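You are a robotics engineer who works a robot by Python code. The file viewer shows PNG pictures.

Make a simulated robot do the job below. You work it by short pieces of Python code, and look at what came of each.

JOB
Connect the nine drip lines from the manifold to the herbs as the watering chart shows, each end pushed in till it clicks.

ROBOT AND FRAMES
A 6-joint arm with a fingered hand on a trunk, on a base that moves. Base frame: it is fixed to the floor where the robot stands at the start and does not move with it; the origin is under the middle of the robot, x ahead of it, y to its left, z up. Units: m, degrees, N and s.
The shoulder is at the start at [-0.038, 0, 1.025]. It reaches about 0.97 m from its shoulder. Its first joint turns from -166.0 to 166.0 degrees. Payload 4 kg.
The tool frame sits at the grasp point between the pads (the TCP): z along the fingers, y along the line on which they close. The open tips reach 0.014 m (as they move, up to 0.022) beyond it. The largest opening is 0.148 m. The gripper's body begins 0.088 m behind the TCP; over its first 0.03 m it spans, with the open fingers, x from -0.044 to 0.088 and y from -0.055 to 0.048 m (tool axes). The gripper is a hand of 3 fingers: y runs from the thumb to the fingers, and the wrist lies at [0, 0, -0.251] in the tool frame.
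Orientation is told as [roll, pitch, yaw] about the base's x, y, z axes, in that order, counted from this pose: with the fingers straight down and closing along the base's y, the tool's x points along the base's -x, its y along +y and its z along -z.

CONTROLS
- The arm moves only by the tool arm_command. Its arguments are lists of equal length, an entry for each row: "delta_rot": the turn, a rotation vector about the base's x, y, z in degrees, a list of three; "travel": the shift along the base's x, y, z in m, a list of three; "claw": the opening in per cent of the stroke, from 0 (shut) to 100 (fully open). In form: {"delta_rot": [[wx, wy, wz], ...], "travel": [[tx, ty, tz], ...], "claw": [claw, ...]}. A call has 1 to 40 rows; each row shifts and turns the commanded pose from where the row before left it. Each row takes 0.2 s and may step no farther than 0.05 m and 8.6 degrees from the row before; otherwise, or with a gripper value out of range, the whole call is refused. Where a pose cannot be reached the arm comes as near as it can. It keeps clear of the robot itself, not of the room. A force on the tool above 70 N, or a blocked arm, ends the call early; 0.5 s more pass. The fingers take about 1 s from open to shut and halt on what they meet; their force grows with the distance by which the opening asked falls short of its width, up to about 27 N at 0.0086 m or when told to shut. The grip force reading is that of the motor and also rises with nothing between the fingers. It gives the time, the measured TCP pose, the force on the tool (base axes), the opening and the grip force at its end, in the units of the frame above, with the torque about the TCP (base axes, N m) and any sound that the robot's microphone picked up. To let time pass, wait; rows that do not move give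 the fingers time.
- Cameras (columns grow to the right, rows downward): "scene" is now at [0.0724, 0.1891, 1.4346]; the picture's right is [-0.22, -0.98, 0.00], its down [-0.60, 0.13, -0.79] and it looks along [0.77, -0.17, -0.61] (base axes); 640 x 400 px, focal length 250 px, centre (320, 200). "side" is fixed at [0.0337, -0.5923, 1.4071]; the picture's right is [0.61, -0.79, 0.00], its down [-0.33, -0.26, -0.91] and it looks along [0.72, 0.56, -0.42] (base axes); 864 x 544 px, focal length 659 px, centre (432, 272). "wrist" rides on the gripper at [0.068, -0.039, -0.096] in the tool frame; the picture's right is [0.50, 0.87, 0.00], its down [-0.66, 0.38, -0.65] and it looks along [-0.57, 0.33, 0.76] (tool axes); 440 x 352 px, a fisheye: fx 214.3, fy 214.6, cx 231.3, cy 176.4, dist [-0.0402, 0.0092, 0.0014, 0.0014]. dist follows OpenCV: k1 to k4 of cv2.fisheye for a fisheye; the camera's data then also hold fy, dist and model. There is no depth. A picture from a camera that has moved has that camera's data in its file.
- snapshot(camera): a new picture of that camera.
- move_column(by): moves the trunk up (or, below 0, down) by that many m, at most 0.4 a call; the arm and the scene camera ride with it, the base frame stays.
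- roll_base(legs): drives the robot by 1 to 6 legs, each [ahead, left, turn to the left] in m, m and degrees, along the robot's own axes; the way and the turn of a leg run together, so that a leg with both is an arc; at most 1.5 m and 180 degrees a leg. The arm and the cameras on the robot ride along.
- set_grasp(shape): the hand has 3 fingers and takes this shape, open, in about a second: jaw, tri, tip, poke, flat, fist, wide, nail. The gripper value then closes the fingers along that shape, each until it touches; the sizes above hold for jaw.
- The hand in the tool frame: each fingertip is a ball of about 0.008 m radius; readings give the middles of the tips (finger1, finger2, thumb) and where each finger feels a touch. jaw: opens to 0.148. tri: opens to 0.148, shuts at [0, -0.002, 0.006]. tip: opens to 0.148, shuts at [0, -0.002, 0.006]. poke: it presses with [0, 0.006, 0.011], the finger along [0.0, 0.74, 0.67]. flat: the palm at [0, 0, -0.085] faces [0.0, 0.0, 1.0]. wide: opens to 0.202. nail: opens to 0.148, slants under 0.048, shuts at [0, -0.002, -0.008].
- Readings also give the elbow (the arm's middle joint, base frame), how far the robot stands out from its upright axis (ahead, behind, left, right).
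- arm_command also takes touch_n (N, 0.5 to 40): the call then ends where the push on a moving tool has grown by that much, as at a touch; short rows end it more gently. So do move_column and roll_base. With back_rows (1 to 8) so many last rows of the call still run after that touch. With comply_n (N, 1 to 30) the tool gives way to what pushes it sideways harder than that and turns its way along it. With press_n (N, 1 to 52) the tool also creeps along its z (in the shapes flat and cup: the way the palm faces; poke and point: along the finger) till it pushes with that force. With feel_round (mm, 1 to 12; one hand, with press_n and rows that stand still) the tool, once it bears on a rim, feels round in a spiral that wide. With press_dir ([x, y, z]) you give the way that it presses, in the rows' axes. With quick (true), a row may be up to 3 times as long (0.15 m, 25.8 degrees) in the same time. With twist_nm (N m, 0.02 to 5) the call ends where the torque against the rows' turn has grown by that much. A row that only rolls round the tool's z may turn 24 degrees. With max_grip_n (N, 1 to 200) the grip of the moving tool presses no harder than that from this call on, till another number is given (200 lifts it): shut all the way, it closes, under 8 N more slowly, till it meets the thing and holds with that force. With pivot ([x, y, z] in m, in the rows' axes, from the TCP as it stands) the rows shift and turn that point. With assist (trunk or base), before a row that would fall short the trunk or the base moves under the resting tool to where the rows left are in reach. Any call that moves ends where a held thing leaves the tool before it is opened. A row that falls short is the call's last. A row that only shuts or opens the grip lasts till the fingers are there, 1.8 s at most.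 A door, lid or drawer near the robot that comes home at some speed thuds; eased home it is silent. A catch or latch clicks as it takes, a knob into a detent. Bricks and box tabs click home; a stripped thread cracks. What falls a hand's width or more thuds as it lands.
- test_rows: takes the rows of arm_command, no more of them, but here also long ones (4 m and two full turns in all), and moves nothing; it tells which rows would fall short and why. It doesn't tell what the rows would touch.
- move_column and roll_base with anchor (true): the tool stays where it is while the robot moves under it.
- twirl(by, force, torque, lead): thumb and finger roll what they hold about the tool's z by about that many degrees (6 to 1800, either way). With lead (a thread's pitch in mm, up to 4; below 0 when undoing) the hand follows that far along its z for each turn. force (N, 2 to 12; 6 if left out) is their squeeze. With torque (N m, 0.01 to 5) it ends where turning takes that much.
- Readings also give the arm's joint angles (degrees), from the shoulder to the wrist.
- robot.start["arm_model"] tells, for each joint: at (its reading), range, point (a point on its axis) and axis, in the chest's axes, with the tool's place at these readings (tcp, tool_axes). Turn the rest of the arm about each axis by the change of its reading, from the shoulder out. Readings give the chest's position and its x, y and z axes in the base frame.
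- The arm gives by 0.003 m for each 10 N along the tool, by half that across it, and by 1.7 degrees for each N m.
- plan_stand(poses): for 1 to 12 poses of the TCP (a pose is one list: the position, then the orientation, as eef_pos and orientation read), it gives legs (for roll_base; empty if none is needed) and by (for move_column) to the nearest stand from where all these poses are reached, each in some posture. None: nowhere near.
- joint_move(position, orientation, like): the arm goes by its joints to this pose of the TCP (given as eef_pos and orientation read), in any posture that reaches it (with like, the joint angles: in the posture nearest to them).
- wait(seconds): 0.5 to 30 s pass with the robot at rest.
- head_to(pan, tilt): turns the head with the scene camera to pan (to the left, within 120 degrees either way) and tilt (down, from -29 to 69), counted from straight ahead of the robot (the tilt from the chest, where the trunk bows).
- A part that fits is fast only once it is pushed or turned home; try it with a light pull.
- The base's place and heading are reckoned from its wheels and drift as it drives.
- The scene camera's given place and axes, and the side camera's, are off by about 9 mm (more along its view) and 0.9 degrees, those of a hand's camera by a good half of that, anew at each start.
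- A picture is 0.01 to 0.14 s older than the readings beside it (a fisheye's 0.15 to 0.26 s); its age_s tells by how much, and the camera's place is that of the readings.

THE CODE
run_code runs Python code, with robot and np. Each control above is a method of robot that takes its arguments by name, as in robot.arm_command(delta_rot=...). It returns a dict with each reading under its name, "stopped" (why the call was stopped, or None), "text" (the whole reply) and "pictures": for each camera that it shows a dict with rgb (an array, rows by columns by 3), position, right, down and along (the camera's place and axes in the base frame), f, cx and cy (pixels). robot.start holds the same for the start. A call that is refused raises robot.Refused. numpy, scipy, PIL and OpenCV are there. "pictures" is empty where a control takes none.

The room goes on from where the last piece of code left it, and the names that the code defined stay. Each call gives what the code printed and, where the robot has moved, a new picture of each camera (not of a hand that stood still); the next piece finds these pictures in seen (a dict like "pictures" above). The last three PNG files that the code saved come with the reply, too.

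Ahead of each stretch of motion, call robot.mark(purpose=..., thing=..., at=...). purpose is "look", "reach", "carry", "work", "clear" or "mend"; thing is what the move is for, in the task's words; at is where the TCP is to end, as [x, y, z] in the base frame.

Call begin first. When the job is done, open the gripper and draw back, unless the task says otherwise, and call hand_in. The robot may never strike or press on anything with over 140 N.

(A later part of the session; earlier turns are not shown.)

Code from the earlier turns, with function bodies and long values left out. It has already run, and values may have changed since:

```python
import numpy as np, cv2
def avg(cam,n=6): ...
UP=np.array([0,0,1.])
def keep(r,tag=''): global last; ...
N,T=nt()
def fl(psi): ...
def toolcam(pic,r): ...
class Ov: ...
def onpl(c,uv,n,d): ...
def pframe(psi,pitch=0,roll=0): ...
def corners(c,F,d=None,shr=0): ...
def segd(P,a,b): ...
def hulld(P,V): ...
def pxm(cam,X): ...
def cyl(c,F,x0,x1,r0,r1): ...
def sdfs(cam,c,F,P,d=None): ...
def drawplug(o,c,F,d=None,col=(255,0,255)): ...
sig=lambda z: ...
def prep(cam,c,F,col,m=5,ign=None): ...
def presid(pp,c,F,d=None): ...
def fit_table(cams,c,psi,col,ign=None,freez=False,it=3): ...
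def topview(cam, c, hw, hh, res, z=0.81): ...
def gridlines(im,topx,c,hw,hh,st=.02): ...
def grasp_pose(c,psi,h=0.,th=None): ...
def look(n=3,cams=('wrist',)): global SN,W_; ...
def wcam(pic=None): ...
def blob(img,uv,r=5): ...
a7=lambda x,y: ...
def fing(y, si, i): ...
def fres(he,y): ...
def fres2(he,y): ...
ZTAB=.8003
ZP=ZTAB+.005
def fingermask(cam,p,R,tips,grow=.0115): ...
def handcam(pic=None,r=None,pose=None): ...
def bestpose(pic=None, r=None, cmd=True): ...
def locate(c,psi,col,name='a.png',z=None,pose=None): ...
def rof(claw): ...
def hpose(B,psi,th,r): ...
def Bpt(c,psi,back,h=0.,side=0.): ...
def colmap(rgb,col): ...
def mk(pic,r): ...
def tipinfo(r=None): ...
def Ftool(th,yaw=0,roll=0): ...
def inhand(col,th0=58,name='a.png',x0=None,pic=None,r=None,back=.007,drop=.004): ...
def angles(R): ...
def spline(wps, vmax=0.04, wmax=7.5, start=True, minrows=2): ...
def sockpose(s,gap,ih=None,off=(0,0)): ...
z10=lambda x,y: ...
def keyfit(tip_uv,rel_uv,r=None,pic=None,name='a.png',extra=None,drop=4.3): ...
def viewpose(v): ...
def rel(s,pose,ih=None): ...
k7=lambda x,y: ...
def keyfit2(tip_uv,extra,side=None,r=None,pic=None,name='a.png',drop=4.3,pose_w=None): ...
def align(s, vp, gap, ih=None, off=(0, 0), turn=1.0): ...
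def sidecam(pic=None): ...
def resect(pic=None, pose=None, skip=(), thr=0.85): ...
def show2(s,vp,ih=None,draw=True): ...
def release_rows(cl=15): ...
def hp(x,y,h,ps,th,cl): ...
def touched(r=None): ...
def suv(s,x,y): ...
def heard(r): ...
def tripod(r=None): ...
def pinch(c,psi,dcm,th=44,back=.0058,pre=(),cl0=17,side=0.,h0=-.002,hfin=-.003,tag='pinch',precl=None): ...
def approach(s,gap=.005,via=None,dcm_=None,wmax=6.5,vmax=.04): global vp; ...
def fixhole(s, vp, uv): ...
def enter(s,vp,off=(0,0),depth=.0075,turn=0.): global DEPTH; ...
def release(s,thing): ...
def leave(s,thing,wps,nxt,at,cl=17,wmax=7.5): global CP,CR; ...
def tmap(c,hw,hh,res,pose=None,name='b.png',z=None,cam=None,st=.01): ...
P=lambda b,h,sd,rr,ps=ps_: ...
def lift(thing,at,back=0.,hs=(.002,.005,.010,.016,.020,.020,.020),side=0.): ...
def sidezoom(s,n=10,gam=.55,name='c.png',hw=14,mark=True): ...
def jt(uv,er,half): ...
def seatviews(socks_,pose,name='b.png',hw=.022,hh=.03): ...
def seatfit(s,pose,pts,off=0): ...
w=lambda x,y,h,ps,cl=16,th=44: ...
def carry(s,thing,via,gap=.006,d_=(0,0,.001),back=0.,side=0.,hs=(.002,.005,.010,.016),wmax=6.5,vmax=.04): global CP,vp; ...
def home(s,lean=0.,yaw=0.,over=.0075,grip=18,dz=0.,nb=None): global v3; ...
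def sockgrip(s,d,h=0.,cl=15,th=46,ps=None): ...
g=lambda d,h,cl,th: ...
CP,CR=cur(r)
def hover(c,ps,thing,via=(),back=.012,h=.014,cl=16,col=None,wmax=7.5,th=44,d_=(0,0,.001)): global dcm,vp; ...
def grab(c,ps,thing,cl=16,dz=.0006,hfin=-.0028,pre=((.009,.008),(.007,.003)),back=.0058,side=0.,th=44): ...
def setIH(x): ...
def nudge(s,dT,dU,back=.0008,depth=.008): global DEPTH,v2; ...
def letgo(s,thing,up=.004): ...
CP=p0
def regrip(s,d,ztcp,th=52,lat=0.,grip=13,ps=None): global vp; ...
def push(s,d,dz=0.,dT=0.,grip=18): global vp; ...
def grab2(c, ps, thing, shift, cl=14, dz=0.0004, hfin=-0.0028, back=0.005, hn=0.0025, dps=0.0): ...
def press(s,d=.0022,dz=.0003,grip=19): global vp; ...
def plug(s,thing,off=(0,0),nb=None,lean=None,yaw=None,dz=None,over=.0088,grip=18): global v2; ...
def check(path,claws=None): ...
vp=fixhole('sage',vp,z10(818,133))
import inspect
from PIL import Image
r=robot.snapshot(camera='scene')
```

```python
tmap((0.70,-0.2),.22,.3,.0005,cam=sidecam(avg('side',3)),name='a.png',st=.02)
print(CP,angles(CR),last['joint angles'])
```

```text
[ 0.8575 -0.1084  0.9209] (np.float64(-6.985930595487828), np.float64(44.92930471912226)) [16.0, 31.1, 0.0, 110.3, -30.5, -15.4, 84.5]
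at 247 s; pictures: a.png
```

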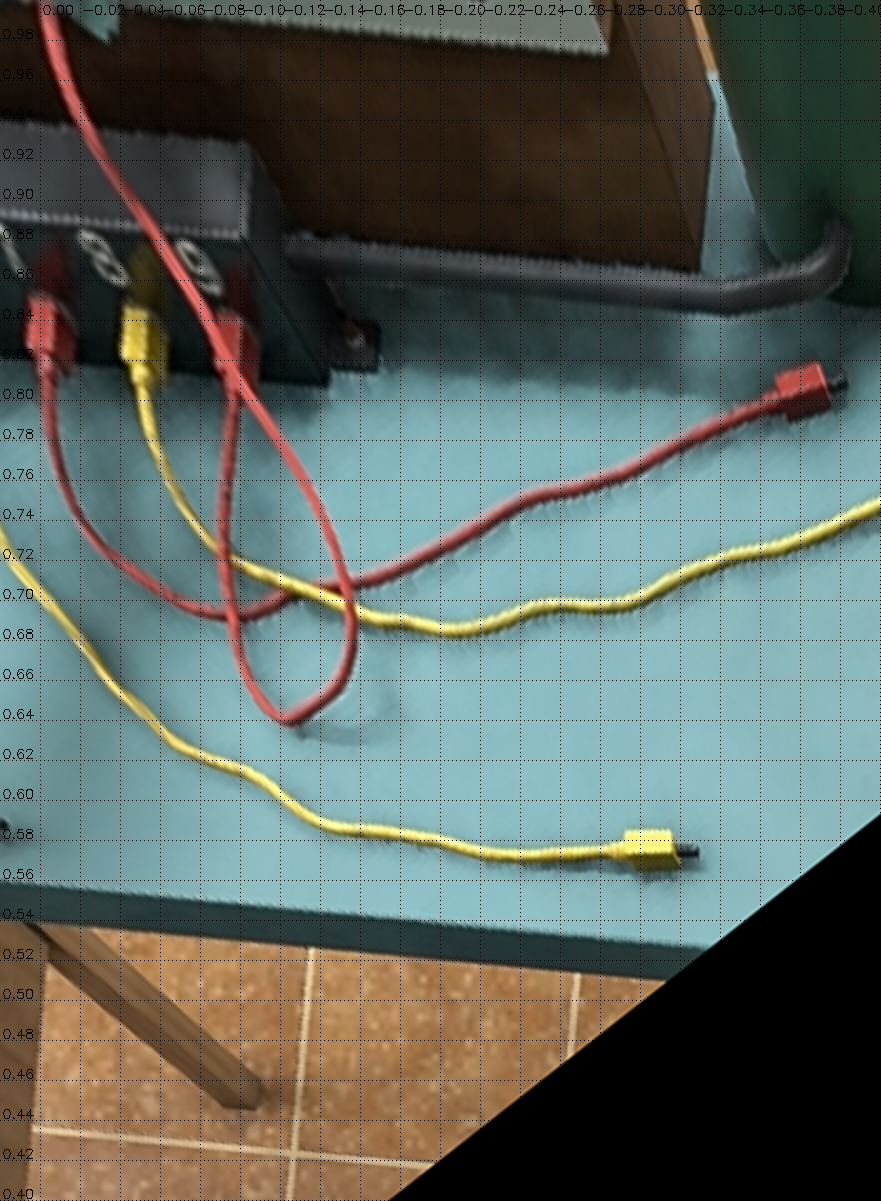

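```python
cs=sidecam(avg('side',4))
cY3,pY3,e=fit_table([cs],np.array([0.757,-0.45,ZP]),-73,'Y'); print(cY3,pY3,e)
cY2,pY2,e=fit_table([cs],np.array([0.573,-0.305,ZP]),-92,'Y'); print(cY2,pY2,e)
cR3,pR3,e=fit_table([cs],np.array([0.801,-0.382,ZP]),-72,'R'); print(cR3,pR3,e)
def camcorners(p,R): return np.array([p+R@np.array([x,y,z]) for x in (.05,.088) for y in (-.055,-.02) for z in (-.088,-.118)])
p,R=hpose(Bpt(cY3,pY3,.0056,-.003),pY3,44,.0162); K=camcorners(p,R); print(np.round(K,3)); print('bottle clearance',np.round(np.hypot(K[:,0]-.895,K[:,1]+.415)-.05,3))
o=Ov(cs,(640,400,740,500),10); drawplug(o,cY3,pframe(pY3)); drawplug(o,cR3,pframe(pR3)); 
a=np.linspace(0,2*np.pi,40); o.poly(np.c_[.895+.05*np.cos(a),-.415+.05*np.sin(a),np.full(40,ZTAB)],closed=True); o.save('a.png')
```

```text
[ 0.7567 -0.4508  0.8053] -75.25359705609657 0.12095735392620328
[ 0.573  -0.3075  0.8053] -92.17437657159574 0.13548561405528672
[ 0.8028 -0.3825  0.8053] -75.53977251207162 0.152237354414029
[[ 0.813 -0.38   0.891]
 [ 0.808 -0.36   0.913]
 [ 0.787 -0.4    0.903]
 [ 0.782 -0.38   0.925]
 [ 0.838 -0.398  0.914]
 [ 0.832 -0.378  0.936]
 [ 0.812 -0.418  0.926]
 [ 0.806 -0.398  0.948]]
bottle clearance [0.039 0.053 0.059 0.068 0.01  0.023 0.034 0.04 ]
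at 247 s; pictures: a.png
```

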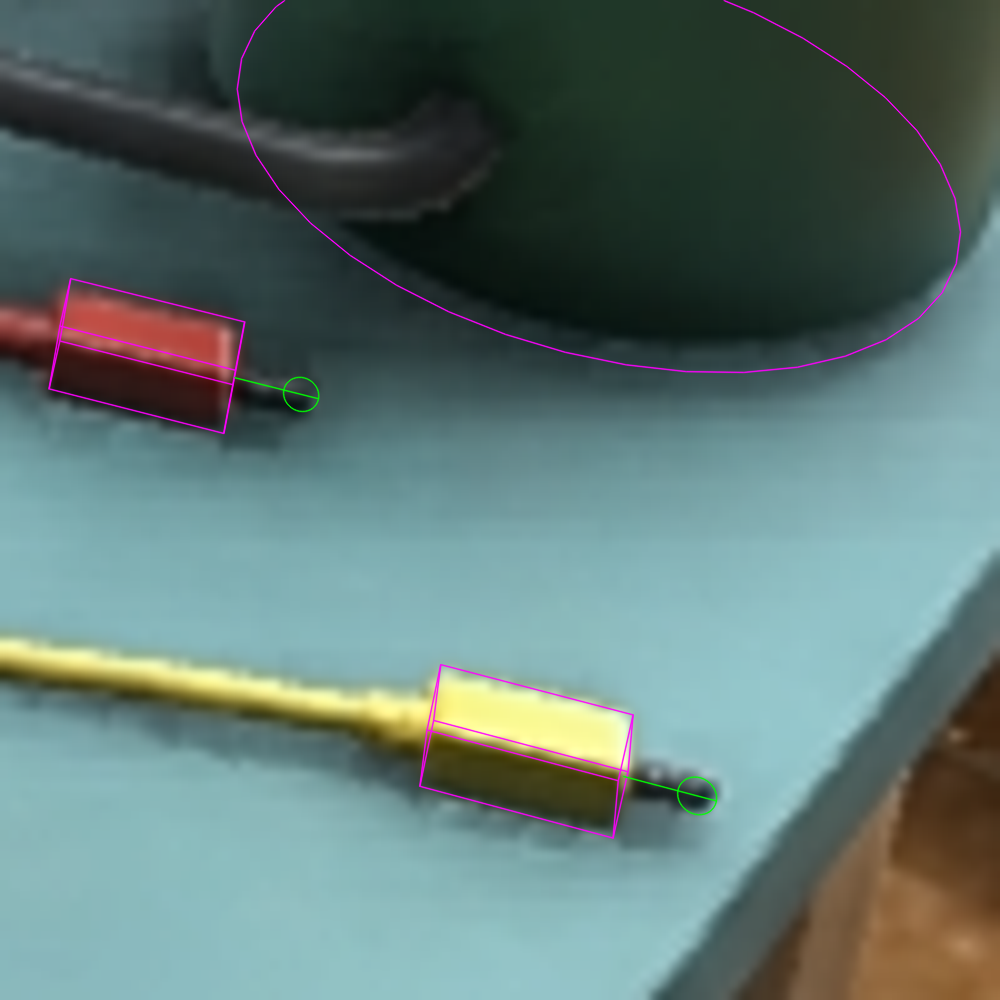

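```python
letgo('sage',"red drip line")
c,ps=hover(cY3,pY3,"yellow drip line",via=[(CP-N*.045+UP*.012,-10,45),(np.array([0.735,-0.26,0.925]),-40,46),(np.array([0.74,-0.40,0.865]),-70,44)],col='Y')
```

```text
released None [-0.5, 0.6, 0.6] False
14 rows: every row is in reach
  qmin [ 16.  22.   0.  83. -30. -25.  -1.] qmax [ 33.  53.   0. 127.  97. -16.  84.] max step [ 3.  5.  0.  7. 16.  2. 11.]
t 251.5 stop None p [0.7522, -0.442, 0.835] o [25.5, 36.8, 143.6] F [0.5, 0.0, -0.2] M [0.01, 0.03, 0.0] open 0.0239 gf 0.0
  tips [[0.0177, 0.0098, 0.0065], [-0.0181, 0.009, 0.0059], [-0.0002, -0.0198, 0.0062]] q [32.8, 52.4, 0.0, 83.7, 97.0, -24.5, -1.0]
   ['mean force: [0.11, -0.64, -0.12]', "joints allow a turn about the tool's z of: [170.0, -170.0]"]
  p-cmd mm [-2.2  0.  -1.1] rot [0.29 0.02 0.27]
rings [] corr [0. 0. 0. 0. 0. 0.] rms 0.0
plug [ 0.757  -0.4533  0.8053] -67.8 err 0.18 cmd-pose mm [ 1.7 -0.4  0.8]
at 252 s; pictures: scene, wrist, side, a.png, b.png
```

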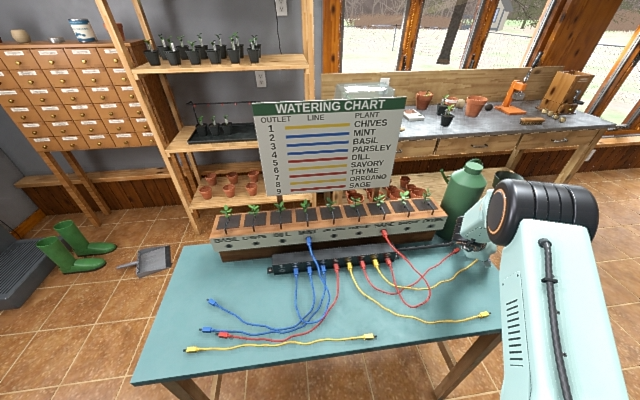

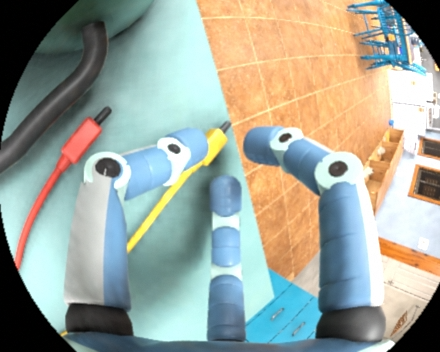

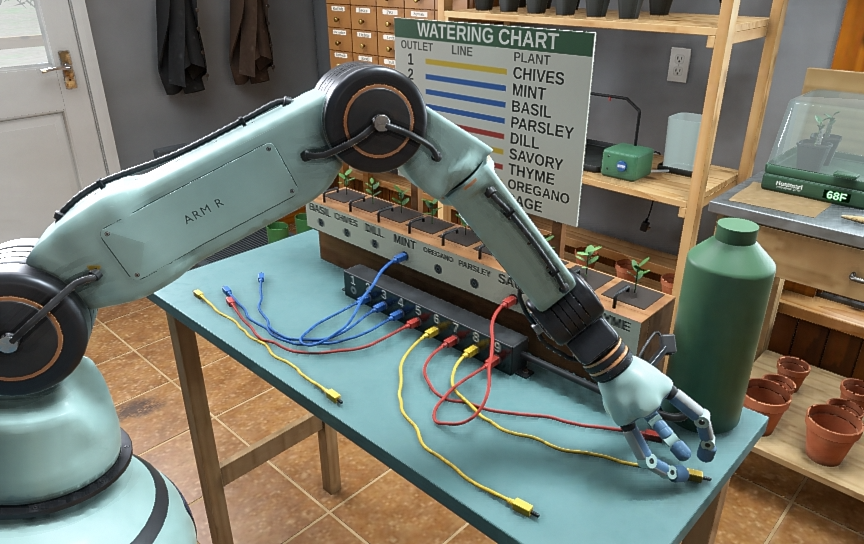

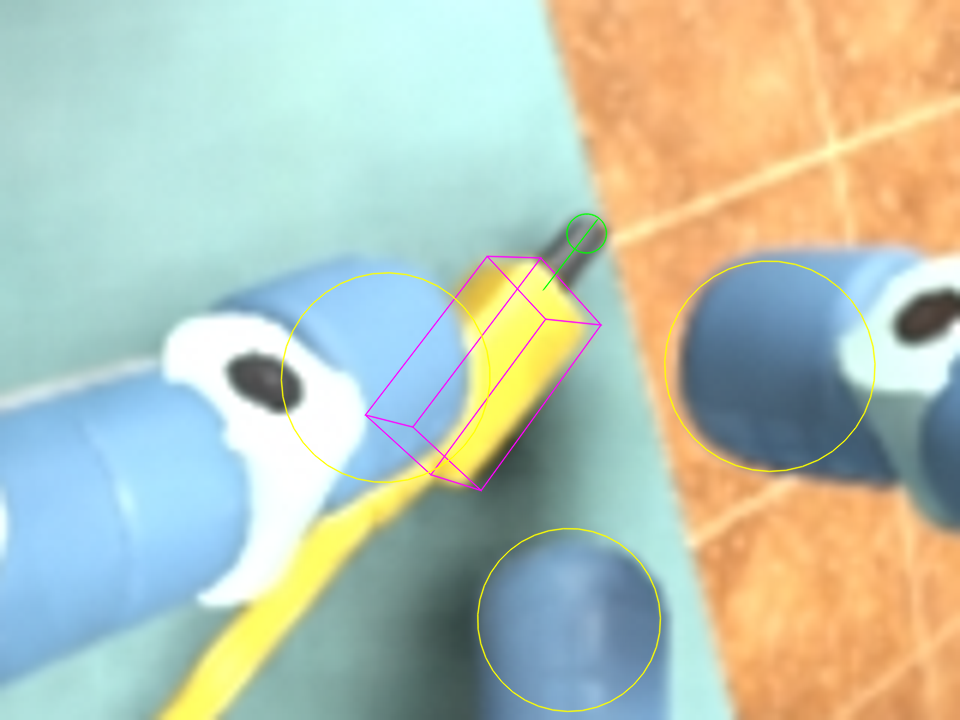

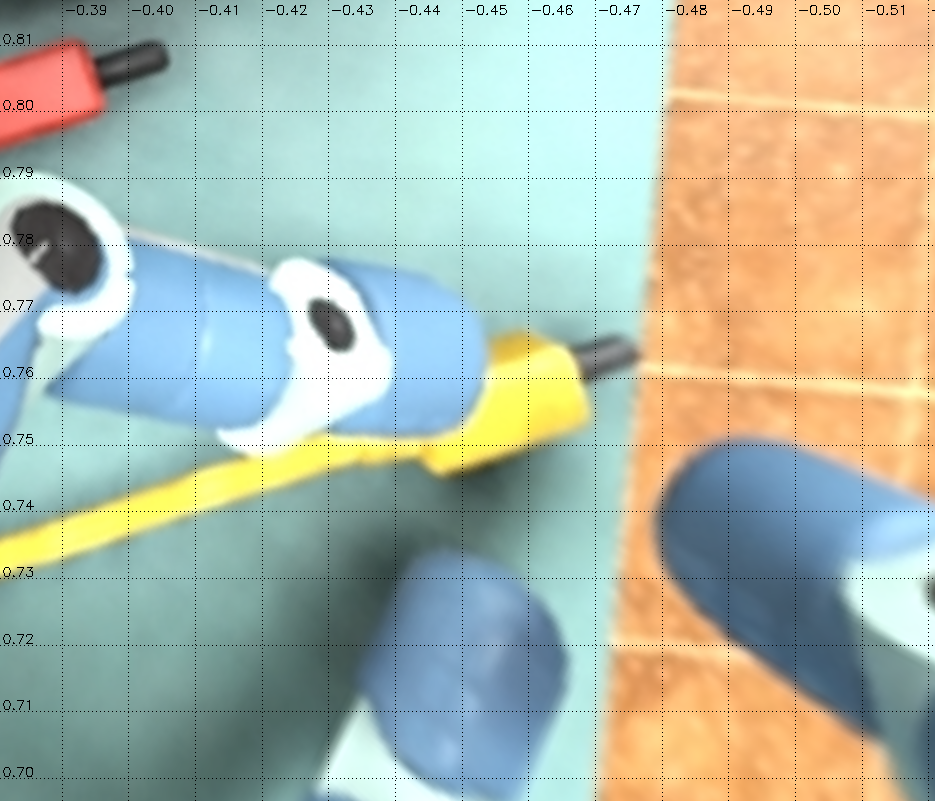

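```python
grab(c,-69.,"yellow drip line",dz=0.,back=.0056)
```

```text
t 254.7 stop None p [0.7566, -0.4492, 0.8185] o [25.5, 36.7, 149.6] F [1.0, 0.3, 2.0] M [0.01, -0.02, 0.01] open 0.0178 gf 5.7
  tips [[0.0089, 0.0053, 0.0025], [-0.0115, 0.007, 0.0033], [-0.0004, -0.0156, 0.0055]] q [34.4, 54.2, 0.0, 83.7, 85.1, -19.8, 5.3]
   ['mean force: [0.48, 0.04, 1.96]', 'touch: [-, [-0.0082, 0.002, 0.0041], [-0.0041, -0.012, 0.0081]]', "joints allow a turn about the tool's z of: [160.0, -180.0]"]
  p-cmd mm [-0.7  0.9  0.7] rot [0.33 0.13 0.01]
    top u,l,z mm [10.4 -0.1  2.5] height over table 23.5
    right u,l,z mm [ -6.5 -11.8   3.3] height over table 11.4
    left u,l,z mm [-8.1 13.3  5.5] height over table 8.6
    touch right [-6.1 -5.8  4.1] height 11.0
    touch left [-9.6  8.3  8.1] height 5.7
gf 4.1 F [0.0, 0.2, 0.3] open 0.018
    top u,l,z mm [ 7.9 -0.2  2.4] height over table 21.5
    right u,l,z mm [ -6.  -10.6   3.5] height over table 11.1
    left u,l,z mm [-6.5 12.2  4.2] height over table 10.3
    touch right [-5.4 -5.1  4.5] height 10.8
    touch left [-7.5  7.2  6.9] height 7.6
True
at 256 s; pictures: scene, wrist, side, a.png
```

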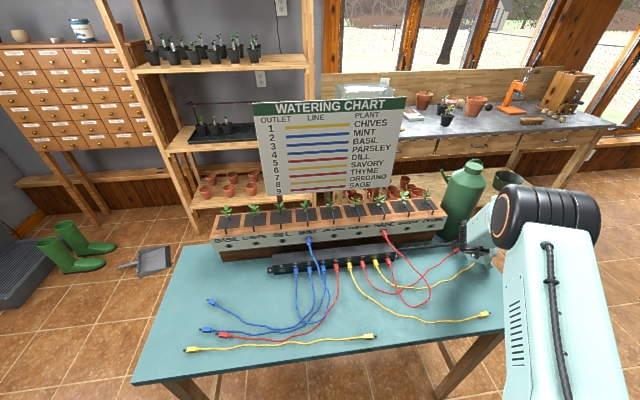

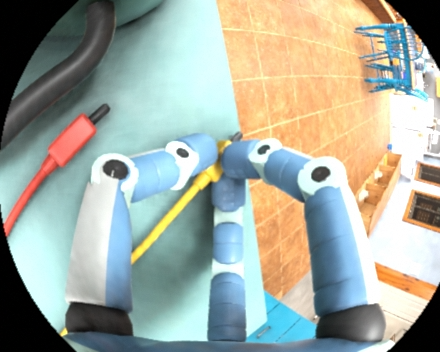

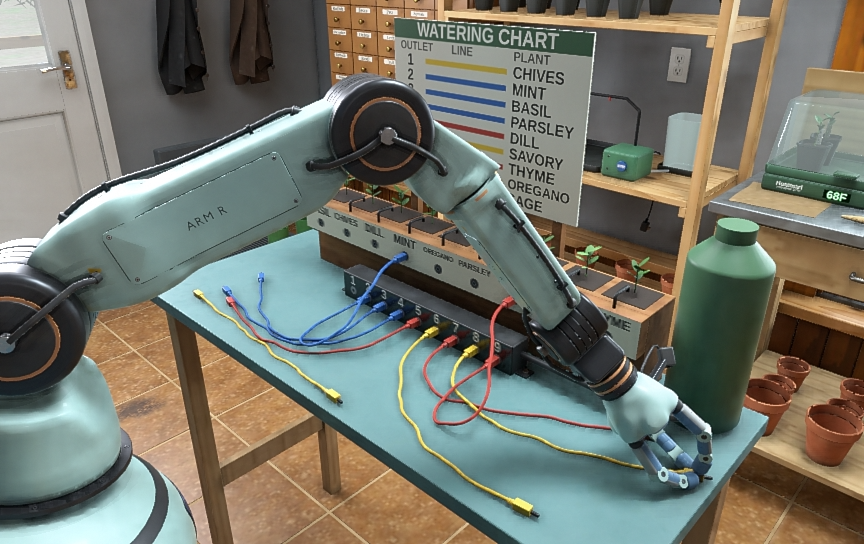

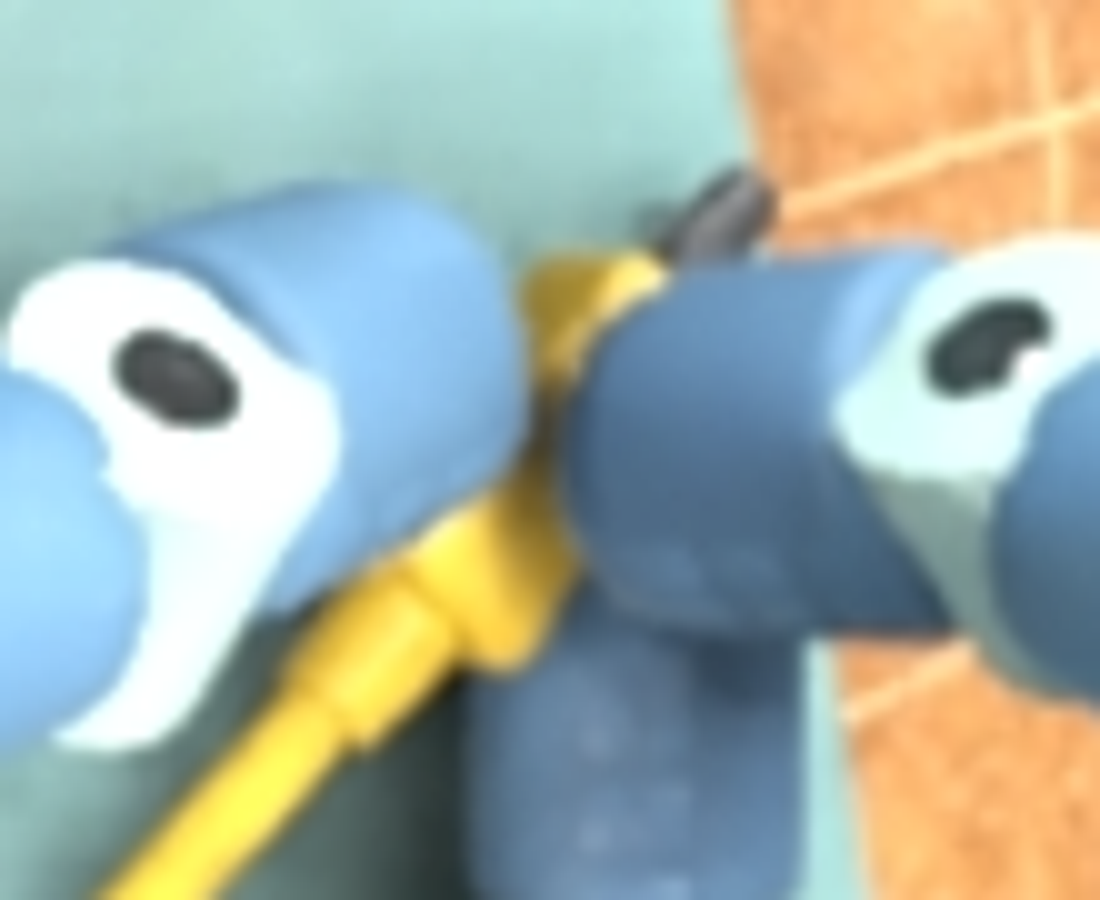

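```python
IH=keyfit2(z10(742,200),[((1,1,1),z10(645,260)),((1,1,-1),z10(540,266)),((-1,-1,1),z10(507,655)),((-1,1,1),z10(415,555))],name='c.png',drop=5.5)
```

```text
in hand: th,yaw,roll,fwd,left,up [43.2  3.5 -2.1  6.  -0.8 -5.1] sd [1.5 1.1 3.6 0.4 0.4 0.8] res [-0.7  0.5  0.3 -0.2  1.6 -1.6  0.8  0.8 -1.  -0.4 -0.3  0.7 -0.3 -0.2 -0.2  0.3] tip u,l,z [11.4  1.6 27.4]
at 256 s; pictures: c.png
```

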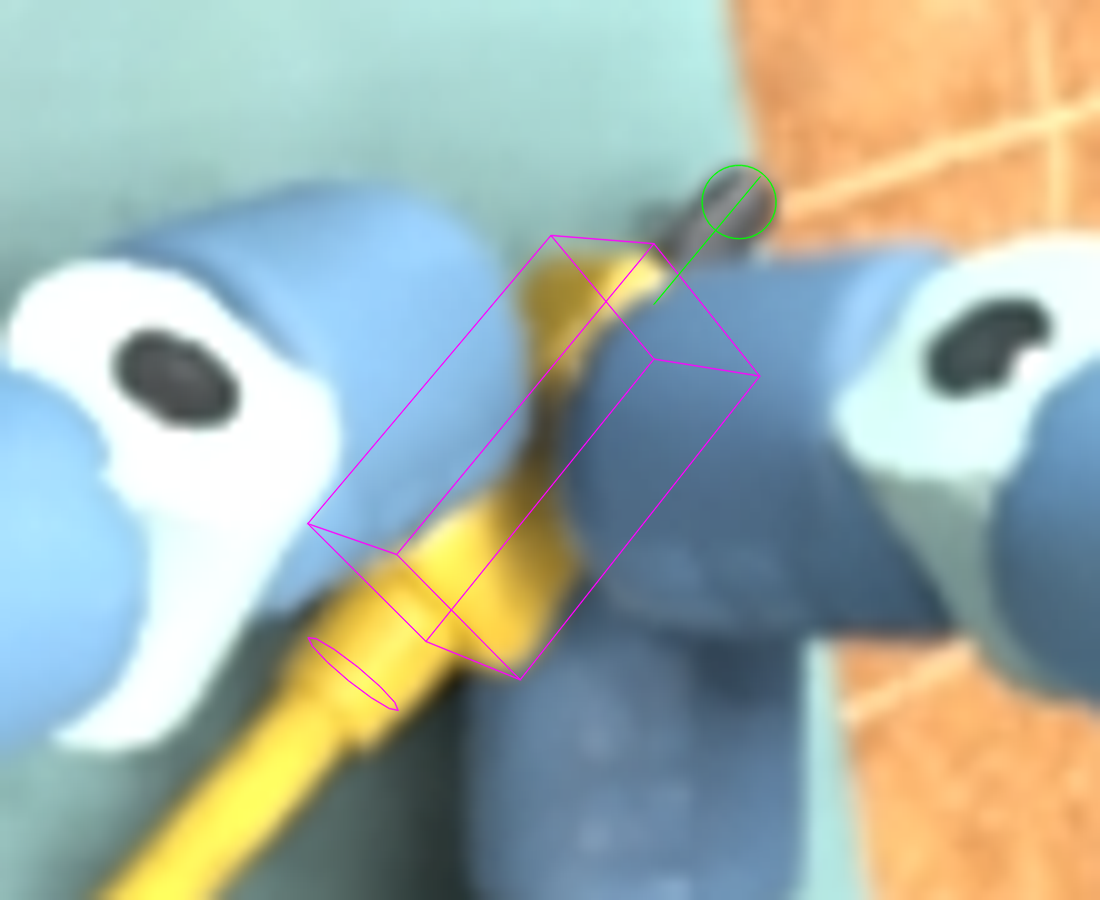

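```python
x=IH['x'].copy(); IH=setIH([44.5,x[1]*.6,0,x[3],-1,-5.6])
A=lambda *v: np.array(v,float)
carry('oreg',"yellow drip line",lambda pg,ps,th:[(A(.715,-.385,.875),-62,46),(A(.65,-.24,.945),-45,49),(A(.645,-.10,.975),-25,50),(A(.72,.035,.965),-10,49),(pg-N*.05+UP*.012,ps,th+1.5)],back=.003,d_=(0,-.0005,.0005))
```

```text
25 rows: would fall short: row 15, 16, 17 (row 15: joint 3 at its end (1 is at the shoulder); short by 0.024 m and 4.0 degrees; another posture of the arm reaches the last pose; with assist the robot looks for
  qmin [ -7.   7.   0.  84.  13. -37.   4.] qmax [ 34.  54.   0. 151.  87. -19.  59.] max step [ 5.  5.  0.  8. 13.  4. 11.]
Traceback (most recent call last):
  File "code151", line 3, in <module>
    carry('oreg',"yellow drip line",lambda pg,ps,th:[(A(.715,-.385,.875),-62,46),(A(.65,-.24,.945),-45,49),(A(.645,-.10,.975),-25,50),(A(.72,.035,.965),-10,49),(pg-N*.05+UP*.012,ps,th+1.5)],back=.003,d_=(0,-.0005,.0005))
    ~~~~~^^^^^^^^^^^^^^^^^^^^^^^^^^^^^^^^^^^^^^^^^^^^^^^^^^^^^^^^^^^^^^^^^^^^^^^^^^^^^^^^^^^^^^^^^^^^^^^^^^^^^^^^^^^^^^^^^^^^^^^^^^^^^^^^^^^^^^^^^^^^^^^^^^^^^^^^^^^^^^^^^^^^^^^^^^^^^^^^^^^^^^^^^^^^^^^^^^^^^^^^^^^^^^^^^^^
  File "code94", line 10, in carry
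    check(path); path=path+[path[-1]]*2
    ~~~~~^^^^^^
  File "code140", line 7, in check
    assert 'every row is in reach' in r['text'] and Qs[:,5].max()<-7 and st.max()<30 and abs(Qs[:,4]).max()<160,'path not good'
           ^^^^^^^^^^^^^^^^^^^^^^^^^^^^^^^^^^^^^^^^^^^^^^^^^^^^^^^^^^^^^^^^^^^^^^^^^^^^^^^^^^^^^^^^^^^^^^^^^^^^
AssertionError: path not good
at 256 s; pictures: scene, wrist, side
```

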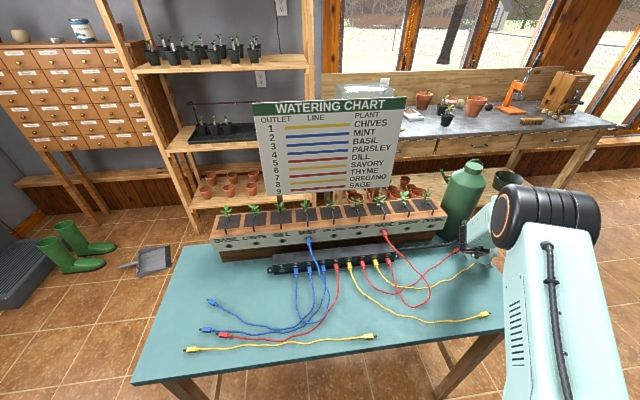

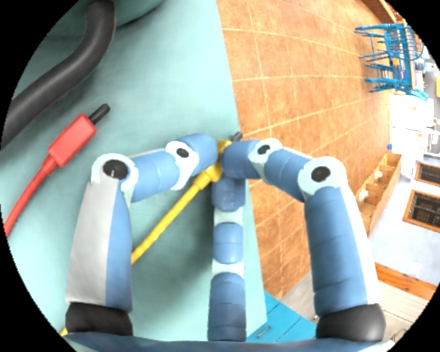

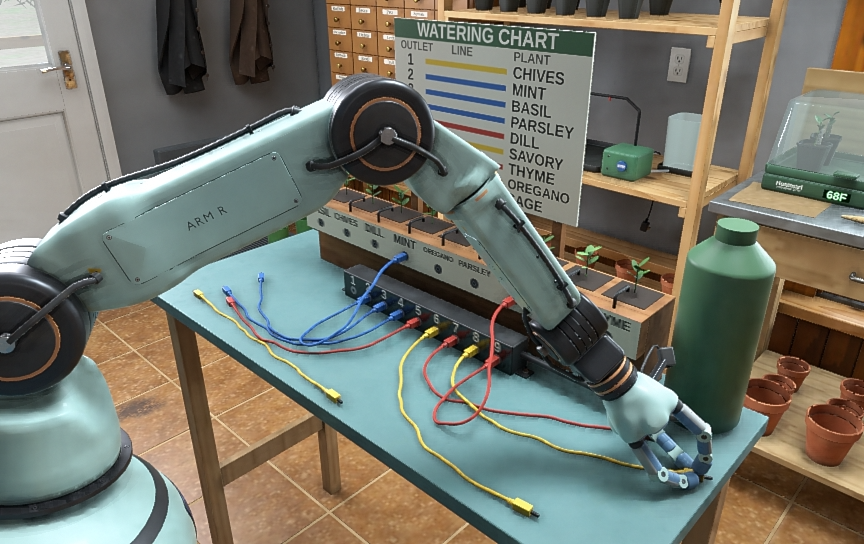

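```python
carry('oreg',"yellow drip line",lambda pg,ps,th:[(A(.715,-.385,.875),-62,46),(A(.66,-.24,.94),-47,50),(A(.668,-.10,.965),-28,52),(A(.735,.035,.958),-12,50),(pg-N*.05+UP*.012,ps,th+1.5)],back=.003,d_=(0,-.0005,.0005))
```

```text
24 rows: would fall short: row 16 (row 16: joint 3 at its end (1 is at the shoulder); short by 0.029 m and 4.0 degrees; another posture of the arm reaches the last pose; with assist the robot looks for a place
  qmin [ -7.  12.   0.  84.  21. -40.   4.] qmax [ 34.  54.   0. 148.  87. -19.  57.] max step [ 5.  5.  0.  9. 13.  5. 12.]
Traceback (most recent call last):
  File "code152", line 1, in <module>
    carry('oreg',"yellow drip line",lambda pg,ps,th:[(A(.715,-.385,.875),-62,46),(A(.66,-.24,.94),-47,50),(A(.668,-.10,.965),-28,52),(A(.735,.035,.958),-12,50),(pg-N*.05+UP*.012,ps,th+1.5)],back=.003,d_=(0,-.0005,.0005))
    ~~~~~^^^^^^^^^^^^^^^^^^^^^^^^^^^^^^^^^^^^^^^^^^^^^^^^^^^^^^^^^^^^^^^^^^^^^^^^^^^^^^^^^^^^^^^^^^^^^^^^^^^^^^^^^^^^^^^^^^^^^^^^^^^^^^^^^^^^^^^^^^^^^^^^^^^^^^^^^^^^^^^^^^^^^^^^^^^^^^^^^^^^^^^^^^^^^^^^^^^^^^^^^^^^^^^^^^^
  File "code94", line 10, in carry
    check(path); path=path+[path[-1]]*2
    ~~~~~^^^^^^
  File "code140", line 7, in check
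    assert 'every row is in reach' in r['text'] and Qs[:,5].max()<-7 and st.max()<30 and abs(Qs[:,4]).max()<160,'path not good'
           ^^^^^^^^^^^^^^^^^^^^^^^^^^^^^^^^^^^^^^^^^^^^^^^^^^^^^^^^^^^^^^^^^^^^^^^^^^^^^^^^^^^^^^^^^^^^^^^^^^^^
AssertionError: path not good
at 256 s; pictures: scene, wrist, side
```

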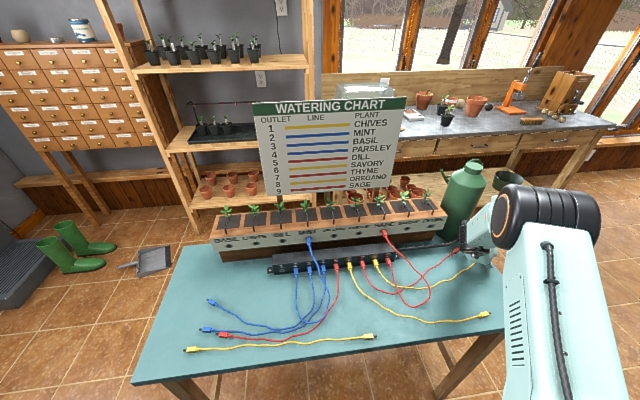

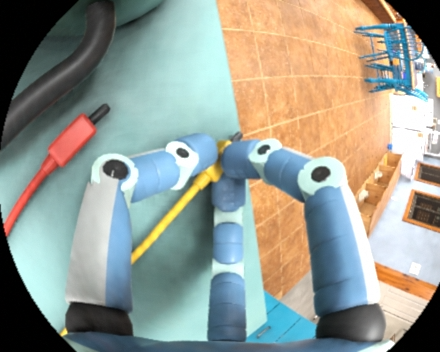

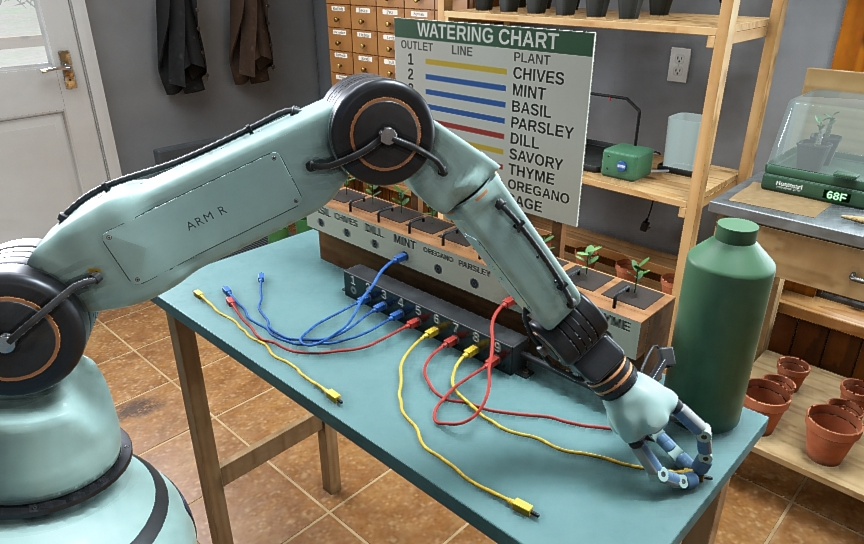

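```python
carry('oreg',"yellow drip line",lambda pg,ps,th:[(A(.715,-.385,.875),-62,46),(A(.665,-.24,.935),-48,50),(A(.688,-.10,.958),-30,53),(A(.755,.035,.952),-14,51),(pg-N*.045+UP*.012,ps,th+1.5)],back=.003,d_=(0,-.0005,.0005))
```

```text
23 rows: every row is in reach
  qmin [ -7.  16.   0.  84.  26. -41.   4.] qmax [ 34.  54.   0. 144.  87. -19.  55.] max step [ 5.  5.  0.  9. 13.  7. 12.]
t 261.1 stop None p [0.8457, 0.0628, 0.9204] o [25.8, 37.3, -148.5] F [-0.1, 0.0, -0.5] M [-0.02, 0.0, 0.02] open 0.0155 gf 4.5
  tips [[0.0085, 0.0039, 0.0035], [-0.0104, 0.0061, 0.0043], [-0.0007, -0.0153, 0.0044]] q [-5.2, 29.0, 0.0, 114.7, 30.9, -18.2, 39.1]
   ['mean force: [0.48, -0.34, 0.03]', 'touch: [-, [-0.008, 0.0009, 0.0047], [-0.0029, -0.0101, 0.0051]]', "joints allow a turn about the tool's z of: [130.0, -210.0]"]
  p-cmd mm [-0.5  0.1  0.3] rot [0.21 0.22 0.2 ]
    top u,l,z mm [9.3 0.9 3.5] height over table 124.1
    right u,l,z mm [ -6.  -10.5   4.3] height over table 112.8
    left u,l,z mm [-8.3 12.9  4.4] height over table 111.2
    touch right [-6.5 -4.8  4.7] height 112.2
    touch left [-7.6  7.3  5.1] height 111.2
rings ['oreg', 'pars'] corr [-0.03  0.02  0.12 -0.64 -0.98 -0.6 ] rms 0.75
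oreg tip: gap 7.3 right 1.4 up 0.0 mm; axis right -0.4 up -0.2 deg
wrist origin (185, 95) x10; side origin (np.int64(407), np.int64(248)) x20 from column 900
at 261 s; pictures: scene, wrist, side, b.png, a.png, c.png
```

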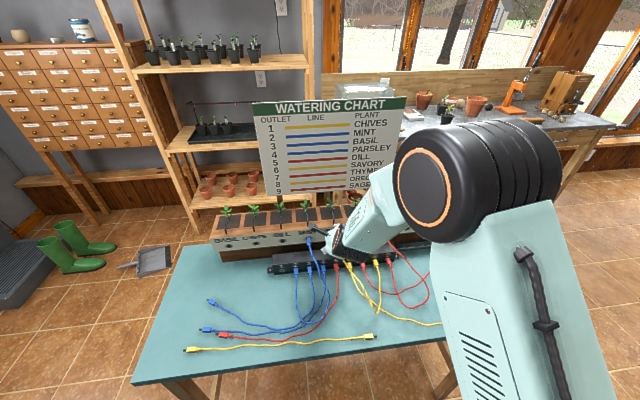

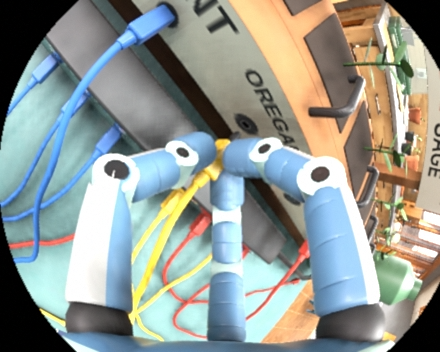

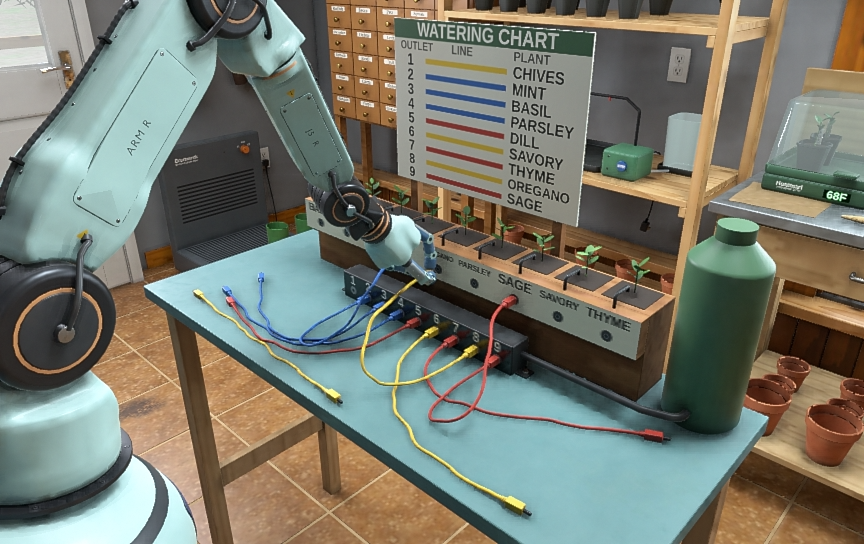

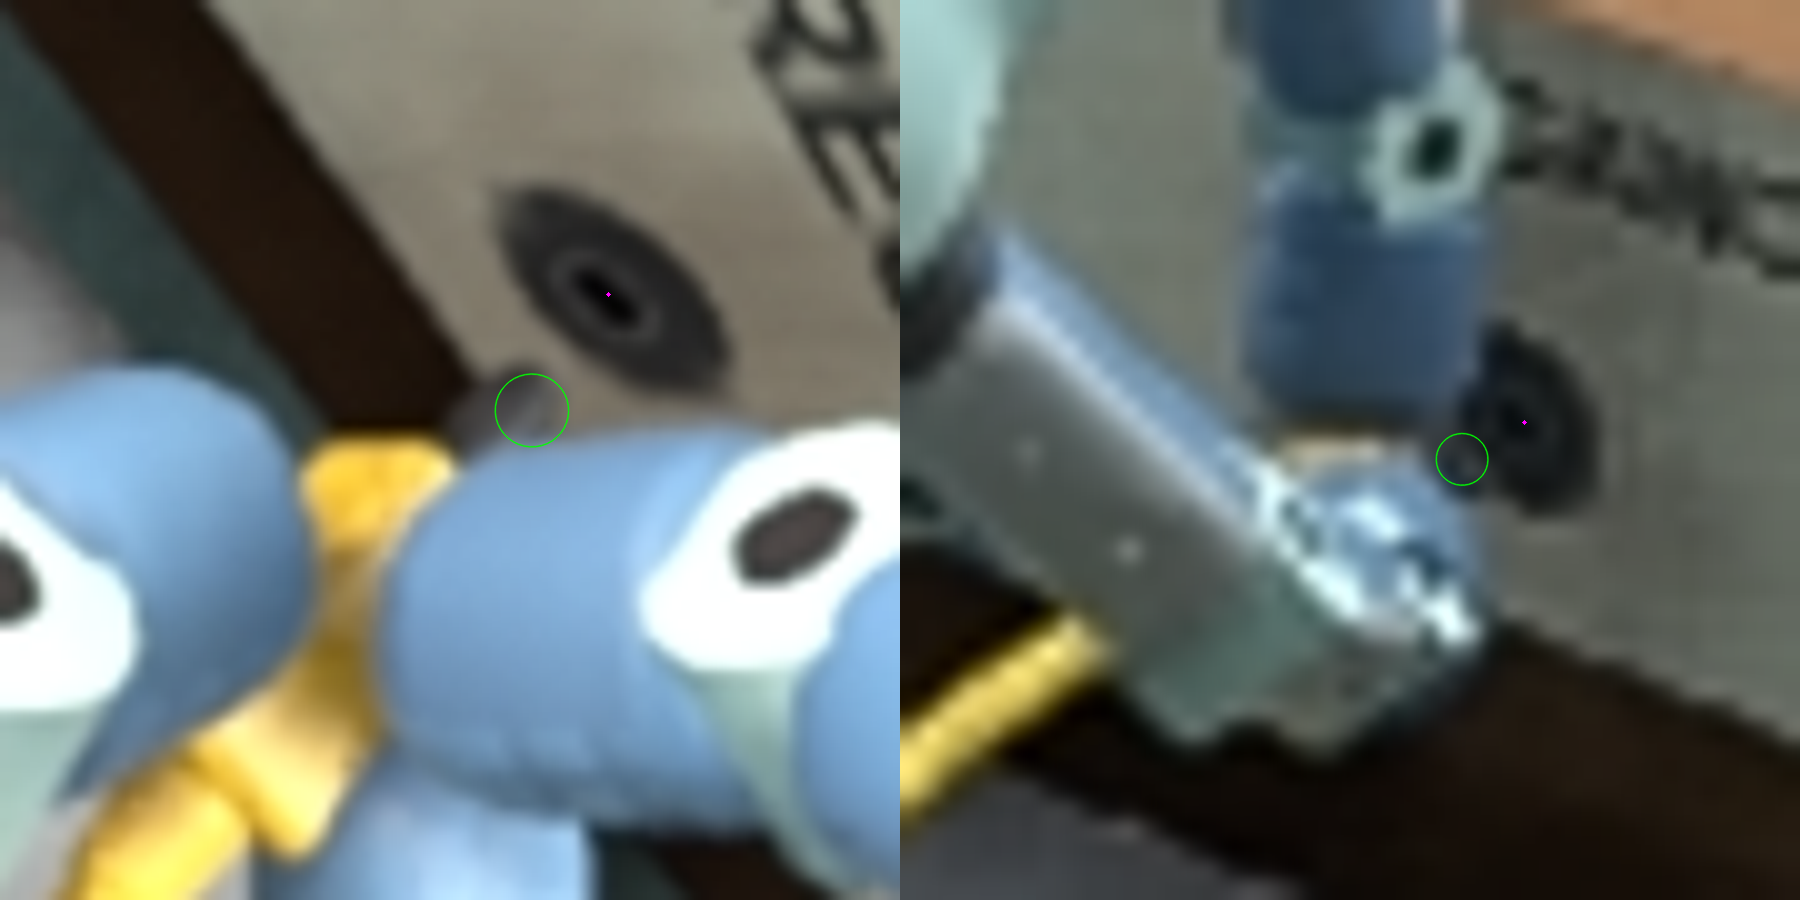

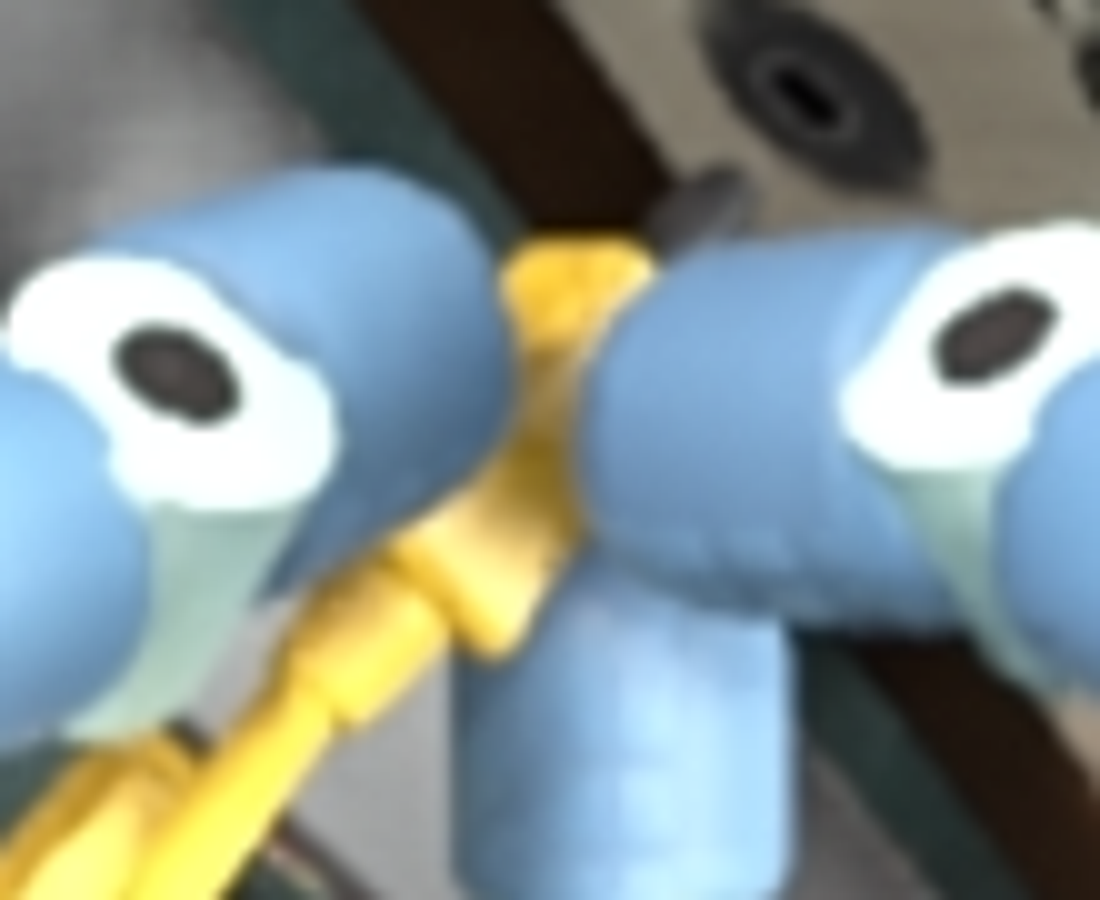

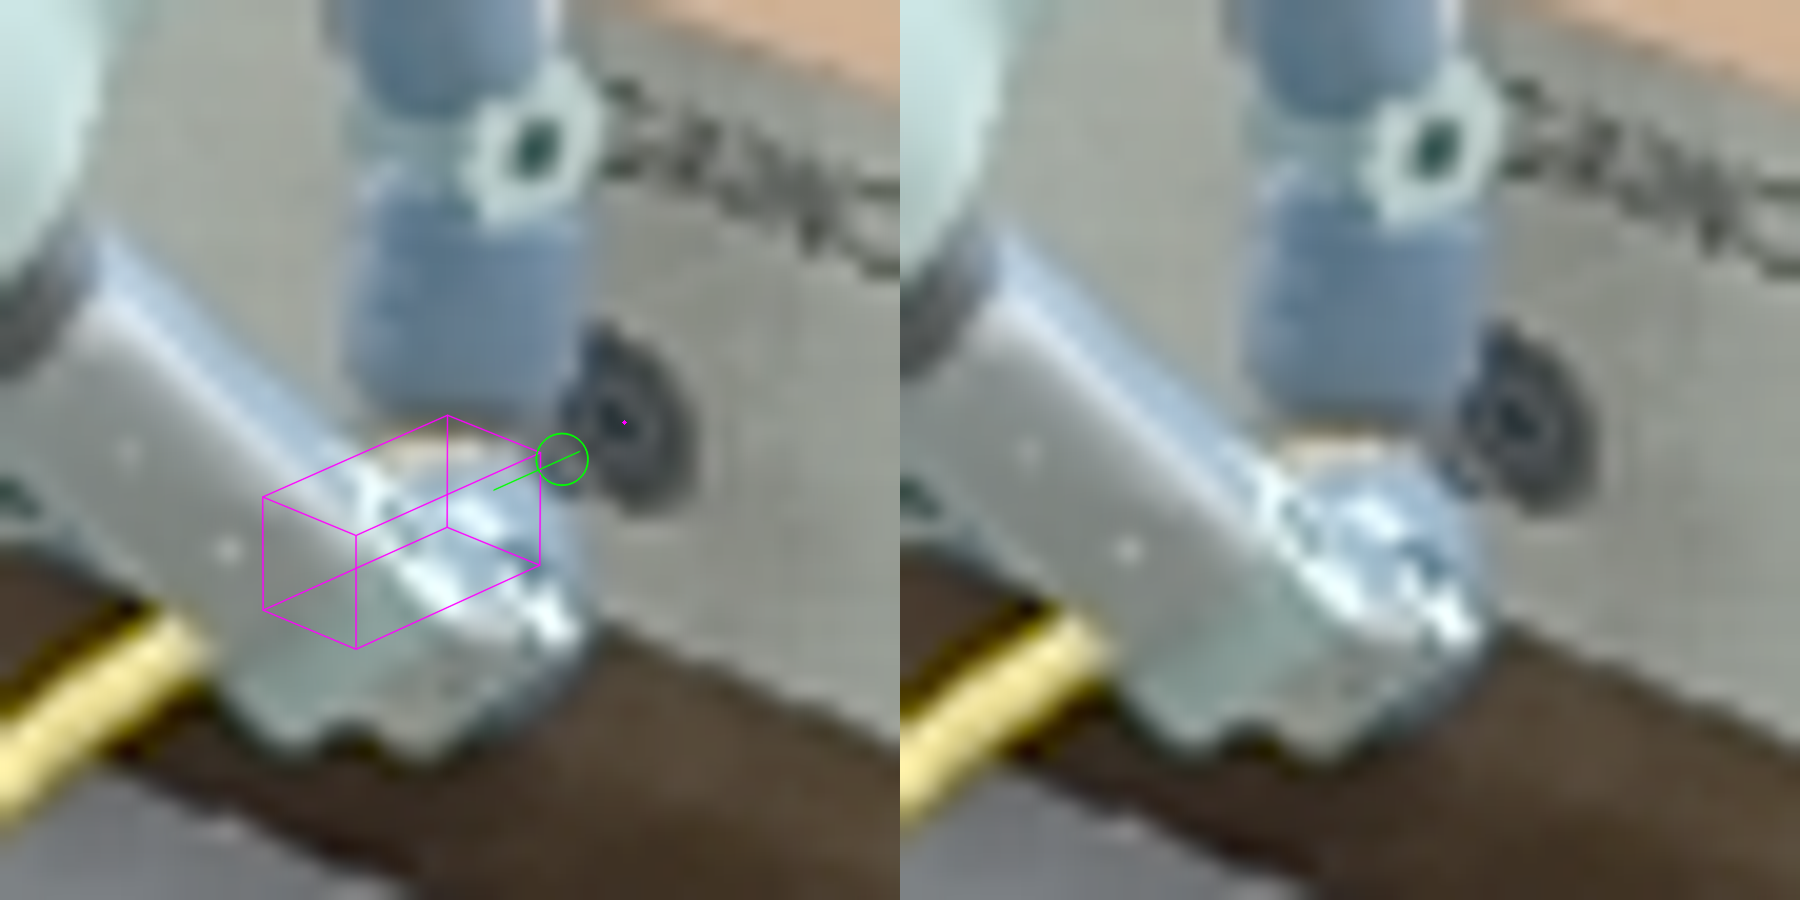

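```python
vp=fixhole('oreg',vp,z10(806,96))
ex=[((1,1,1),z10(635,248)),((1,1,-1),z10(522,252)),((-1,-1,1),z10(492,645)),((-1,1,1),z10(402,545))]
IH=keyfit2(z10(720,199),ex,name='c.png',drop=5.5); rel('oreg',vp)
IH=keyfit2(z10(720,199),ex,side=suv('oreg',1458,466),pose_w=vp,name='c.png',drop=5.5); rel('oreg',vp)
```

```text
hole shift mm [ 0.15 -0.02  0.1 ]
in hand: th,yaw,roll,fwd,left,up [45.2  2.2  0.6  6.4 -0.7 -5.2] sd [1.4 1.1 3.5 0.4 0.4 0.8] res [-0.6  0.1 -0.   0.4  1.5 -0.9  0.6  0.7 -0.7 -0.6 -0.2  0.4  0.1 -0.1 -0.1  0.2] tip u,l,z [ 9.9  1.7 28.8]
oreg tip: gap 7.1 right 0.6 up -0.8 mm; axis right -0.4 up -0.9 deg
in hand: th,yaw,roll,fwd,left,up [45.2  2.1  0.6  6.5 -0.8 -5.2] sd [1.3 1.  3.5 0.3 0.4 0.7] res [-0.6  0.2  0.  -0.1 -0.   0.4  1.5 -0.9  0.6  0.7 -0.7 -0.7 -0.2  0.4  0.1 -0.1 -0.1  0.2] tip u,l,z [ 9.9  1.6 28.9]
oreg tip: gap 7.0 right 0.6 up -0.9 mm; axis right -0.4 up -1.0 deg
at 261 s; pictures: c.png
```

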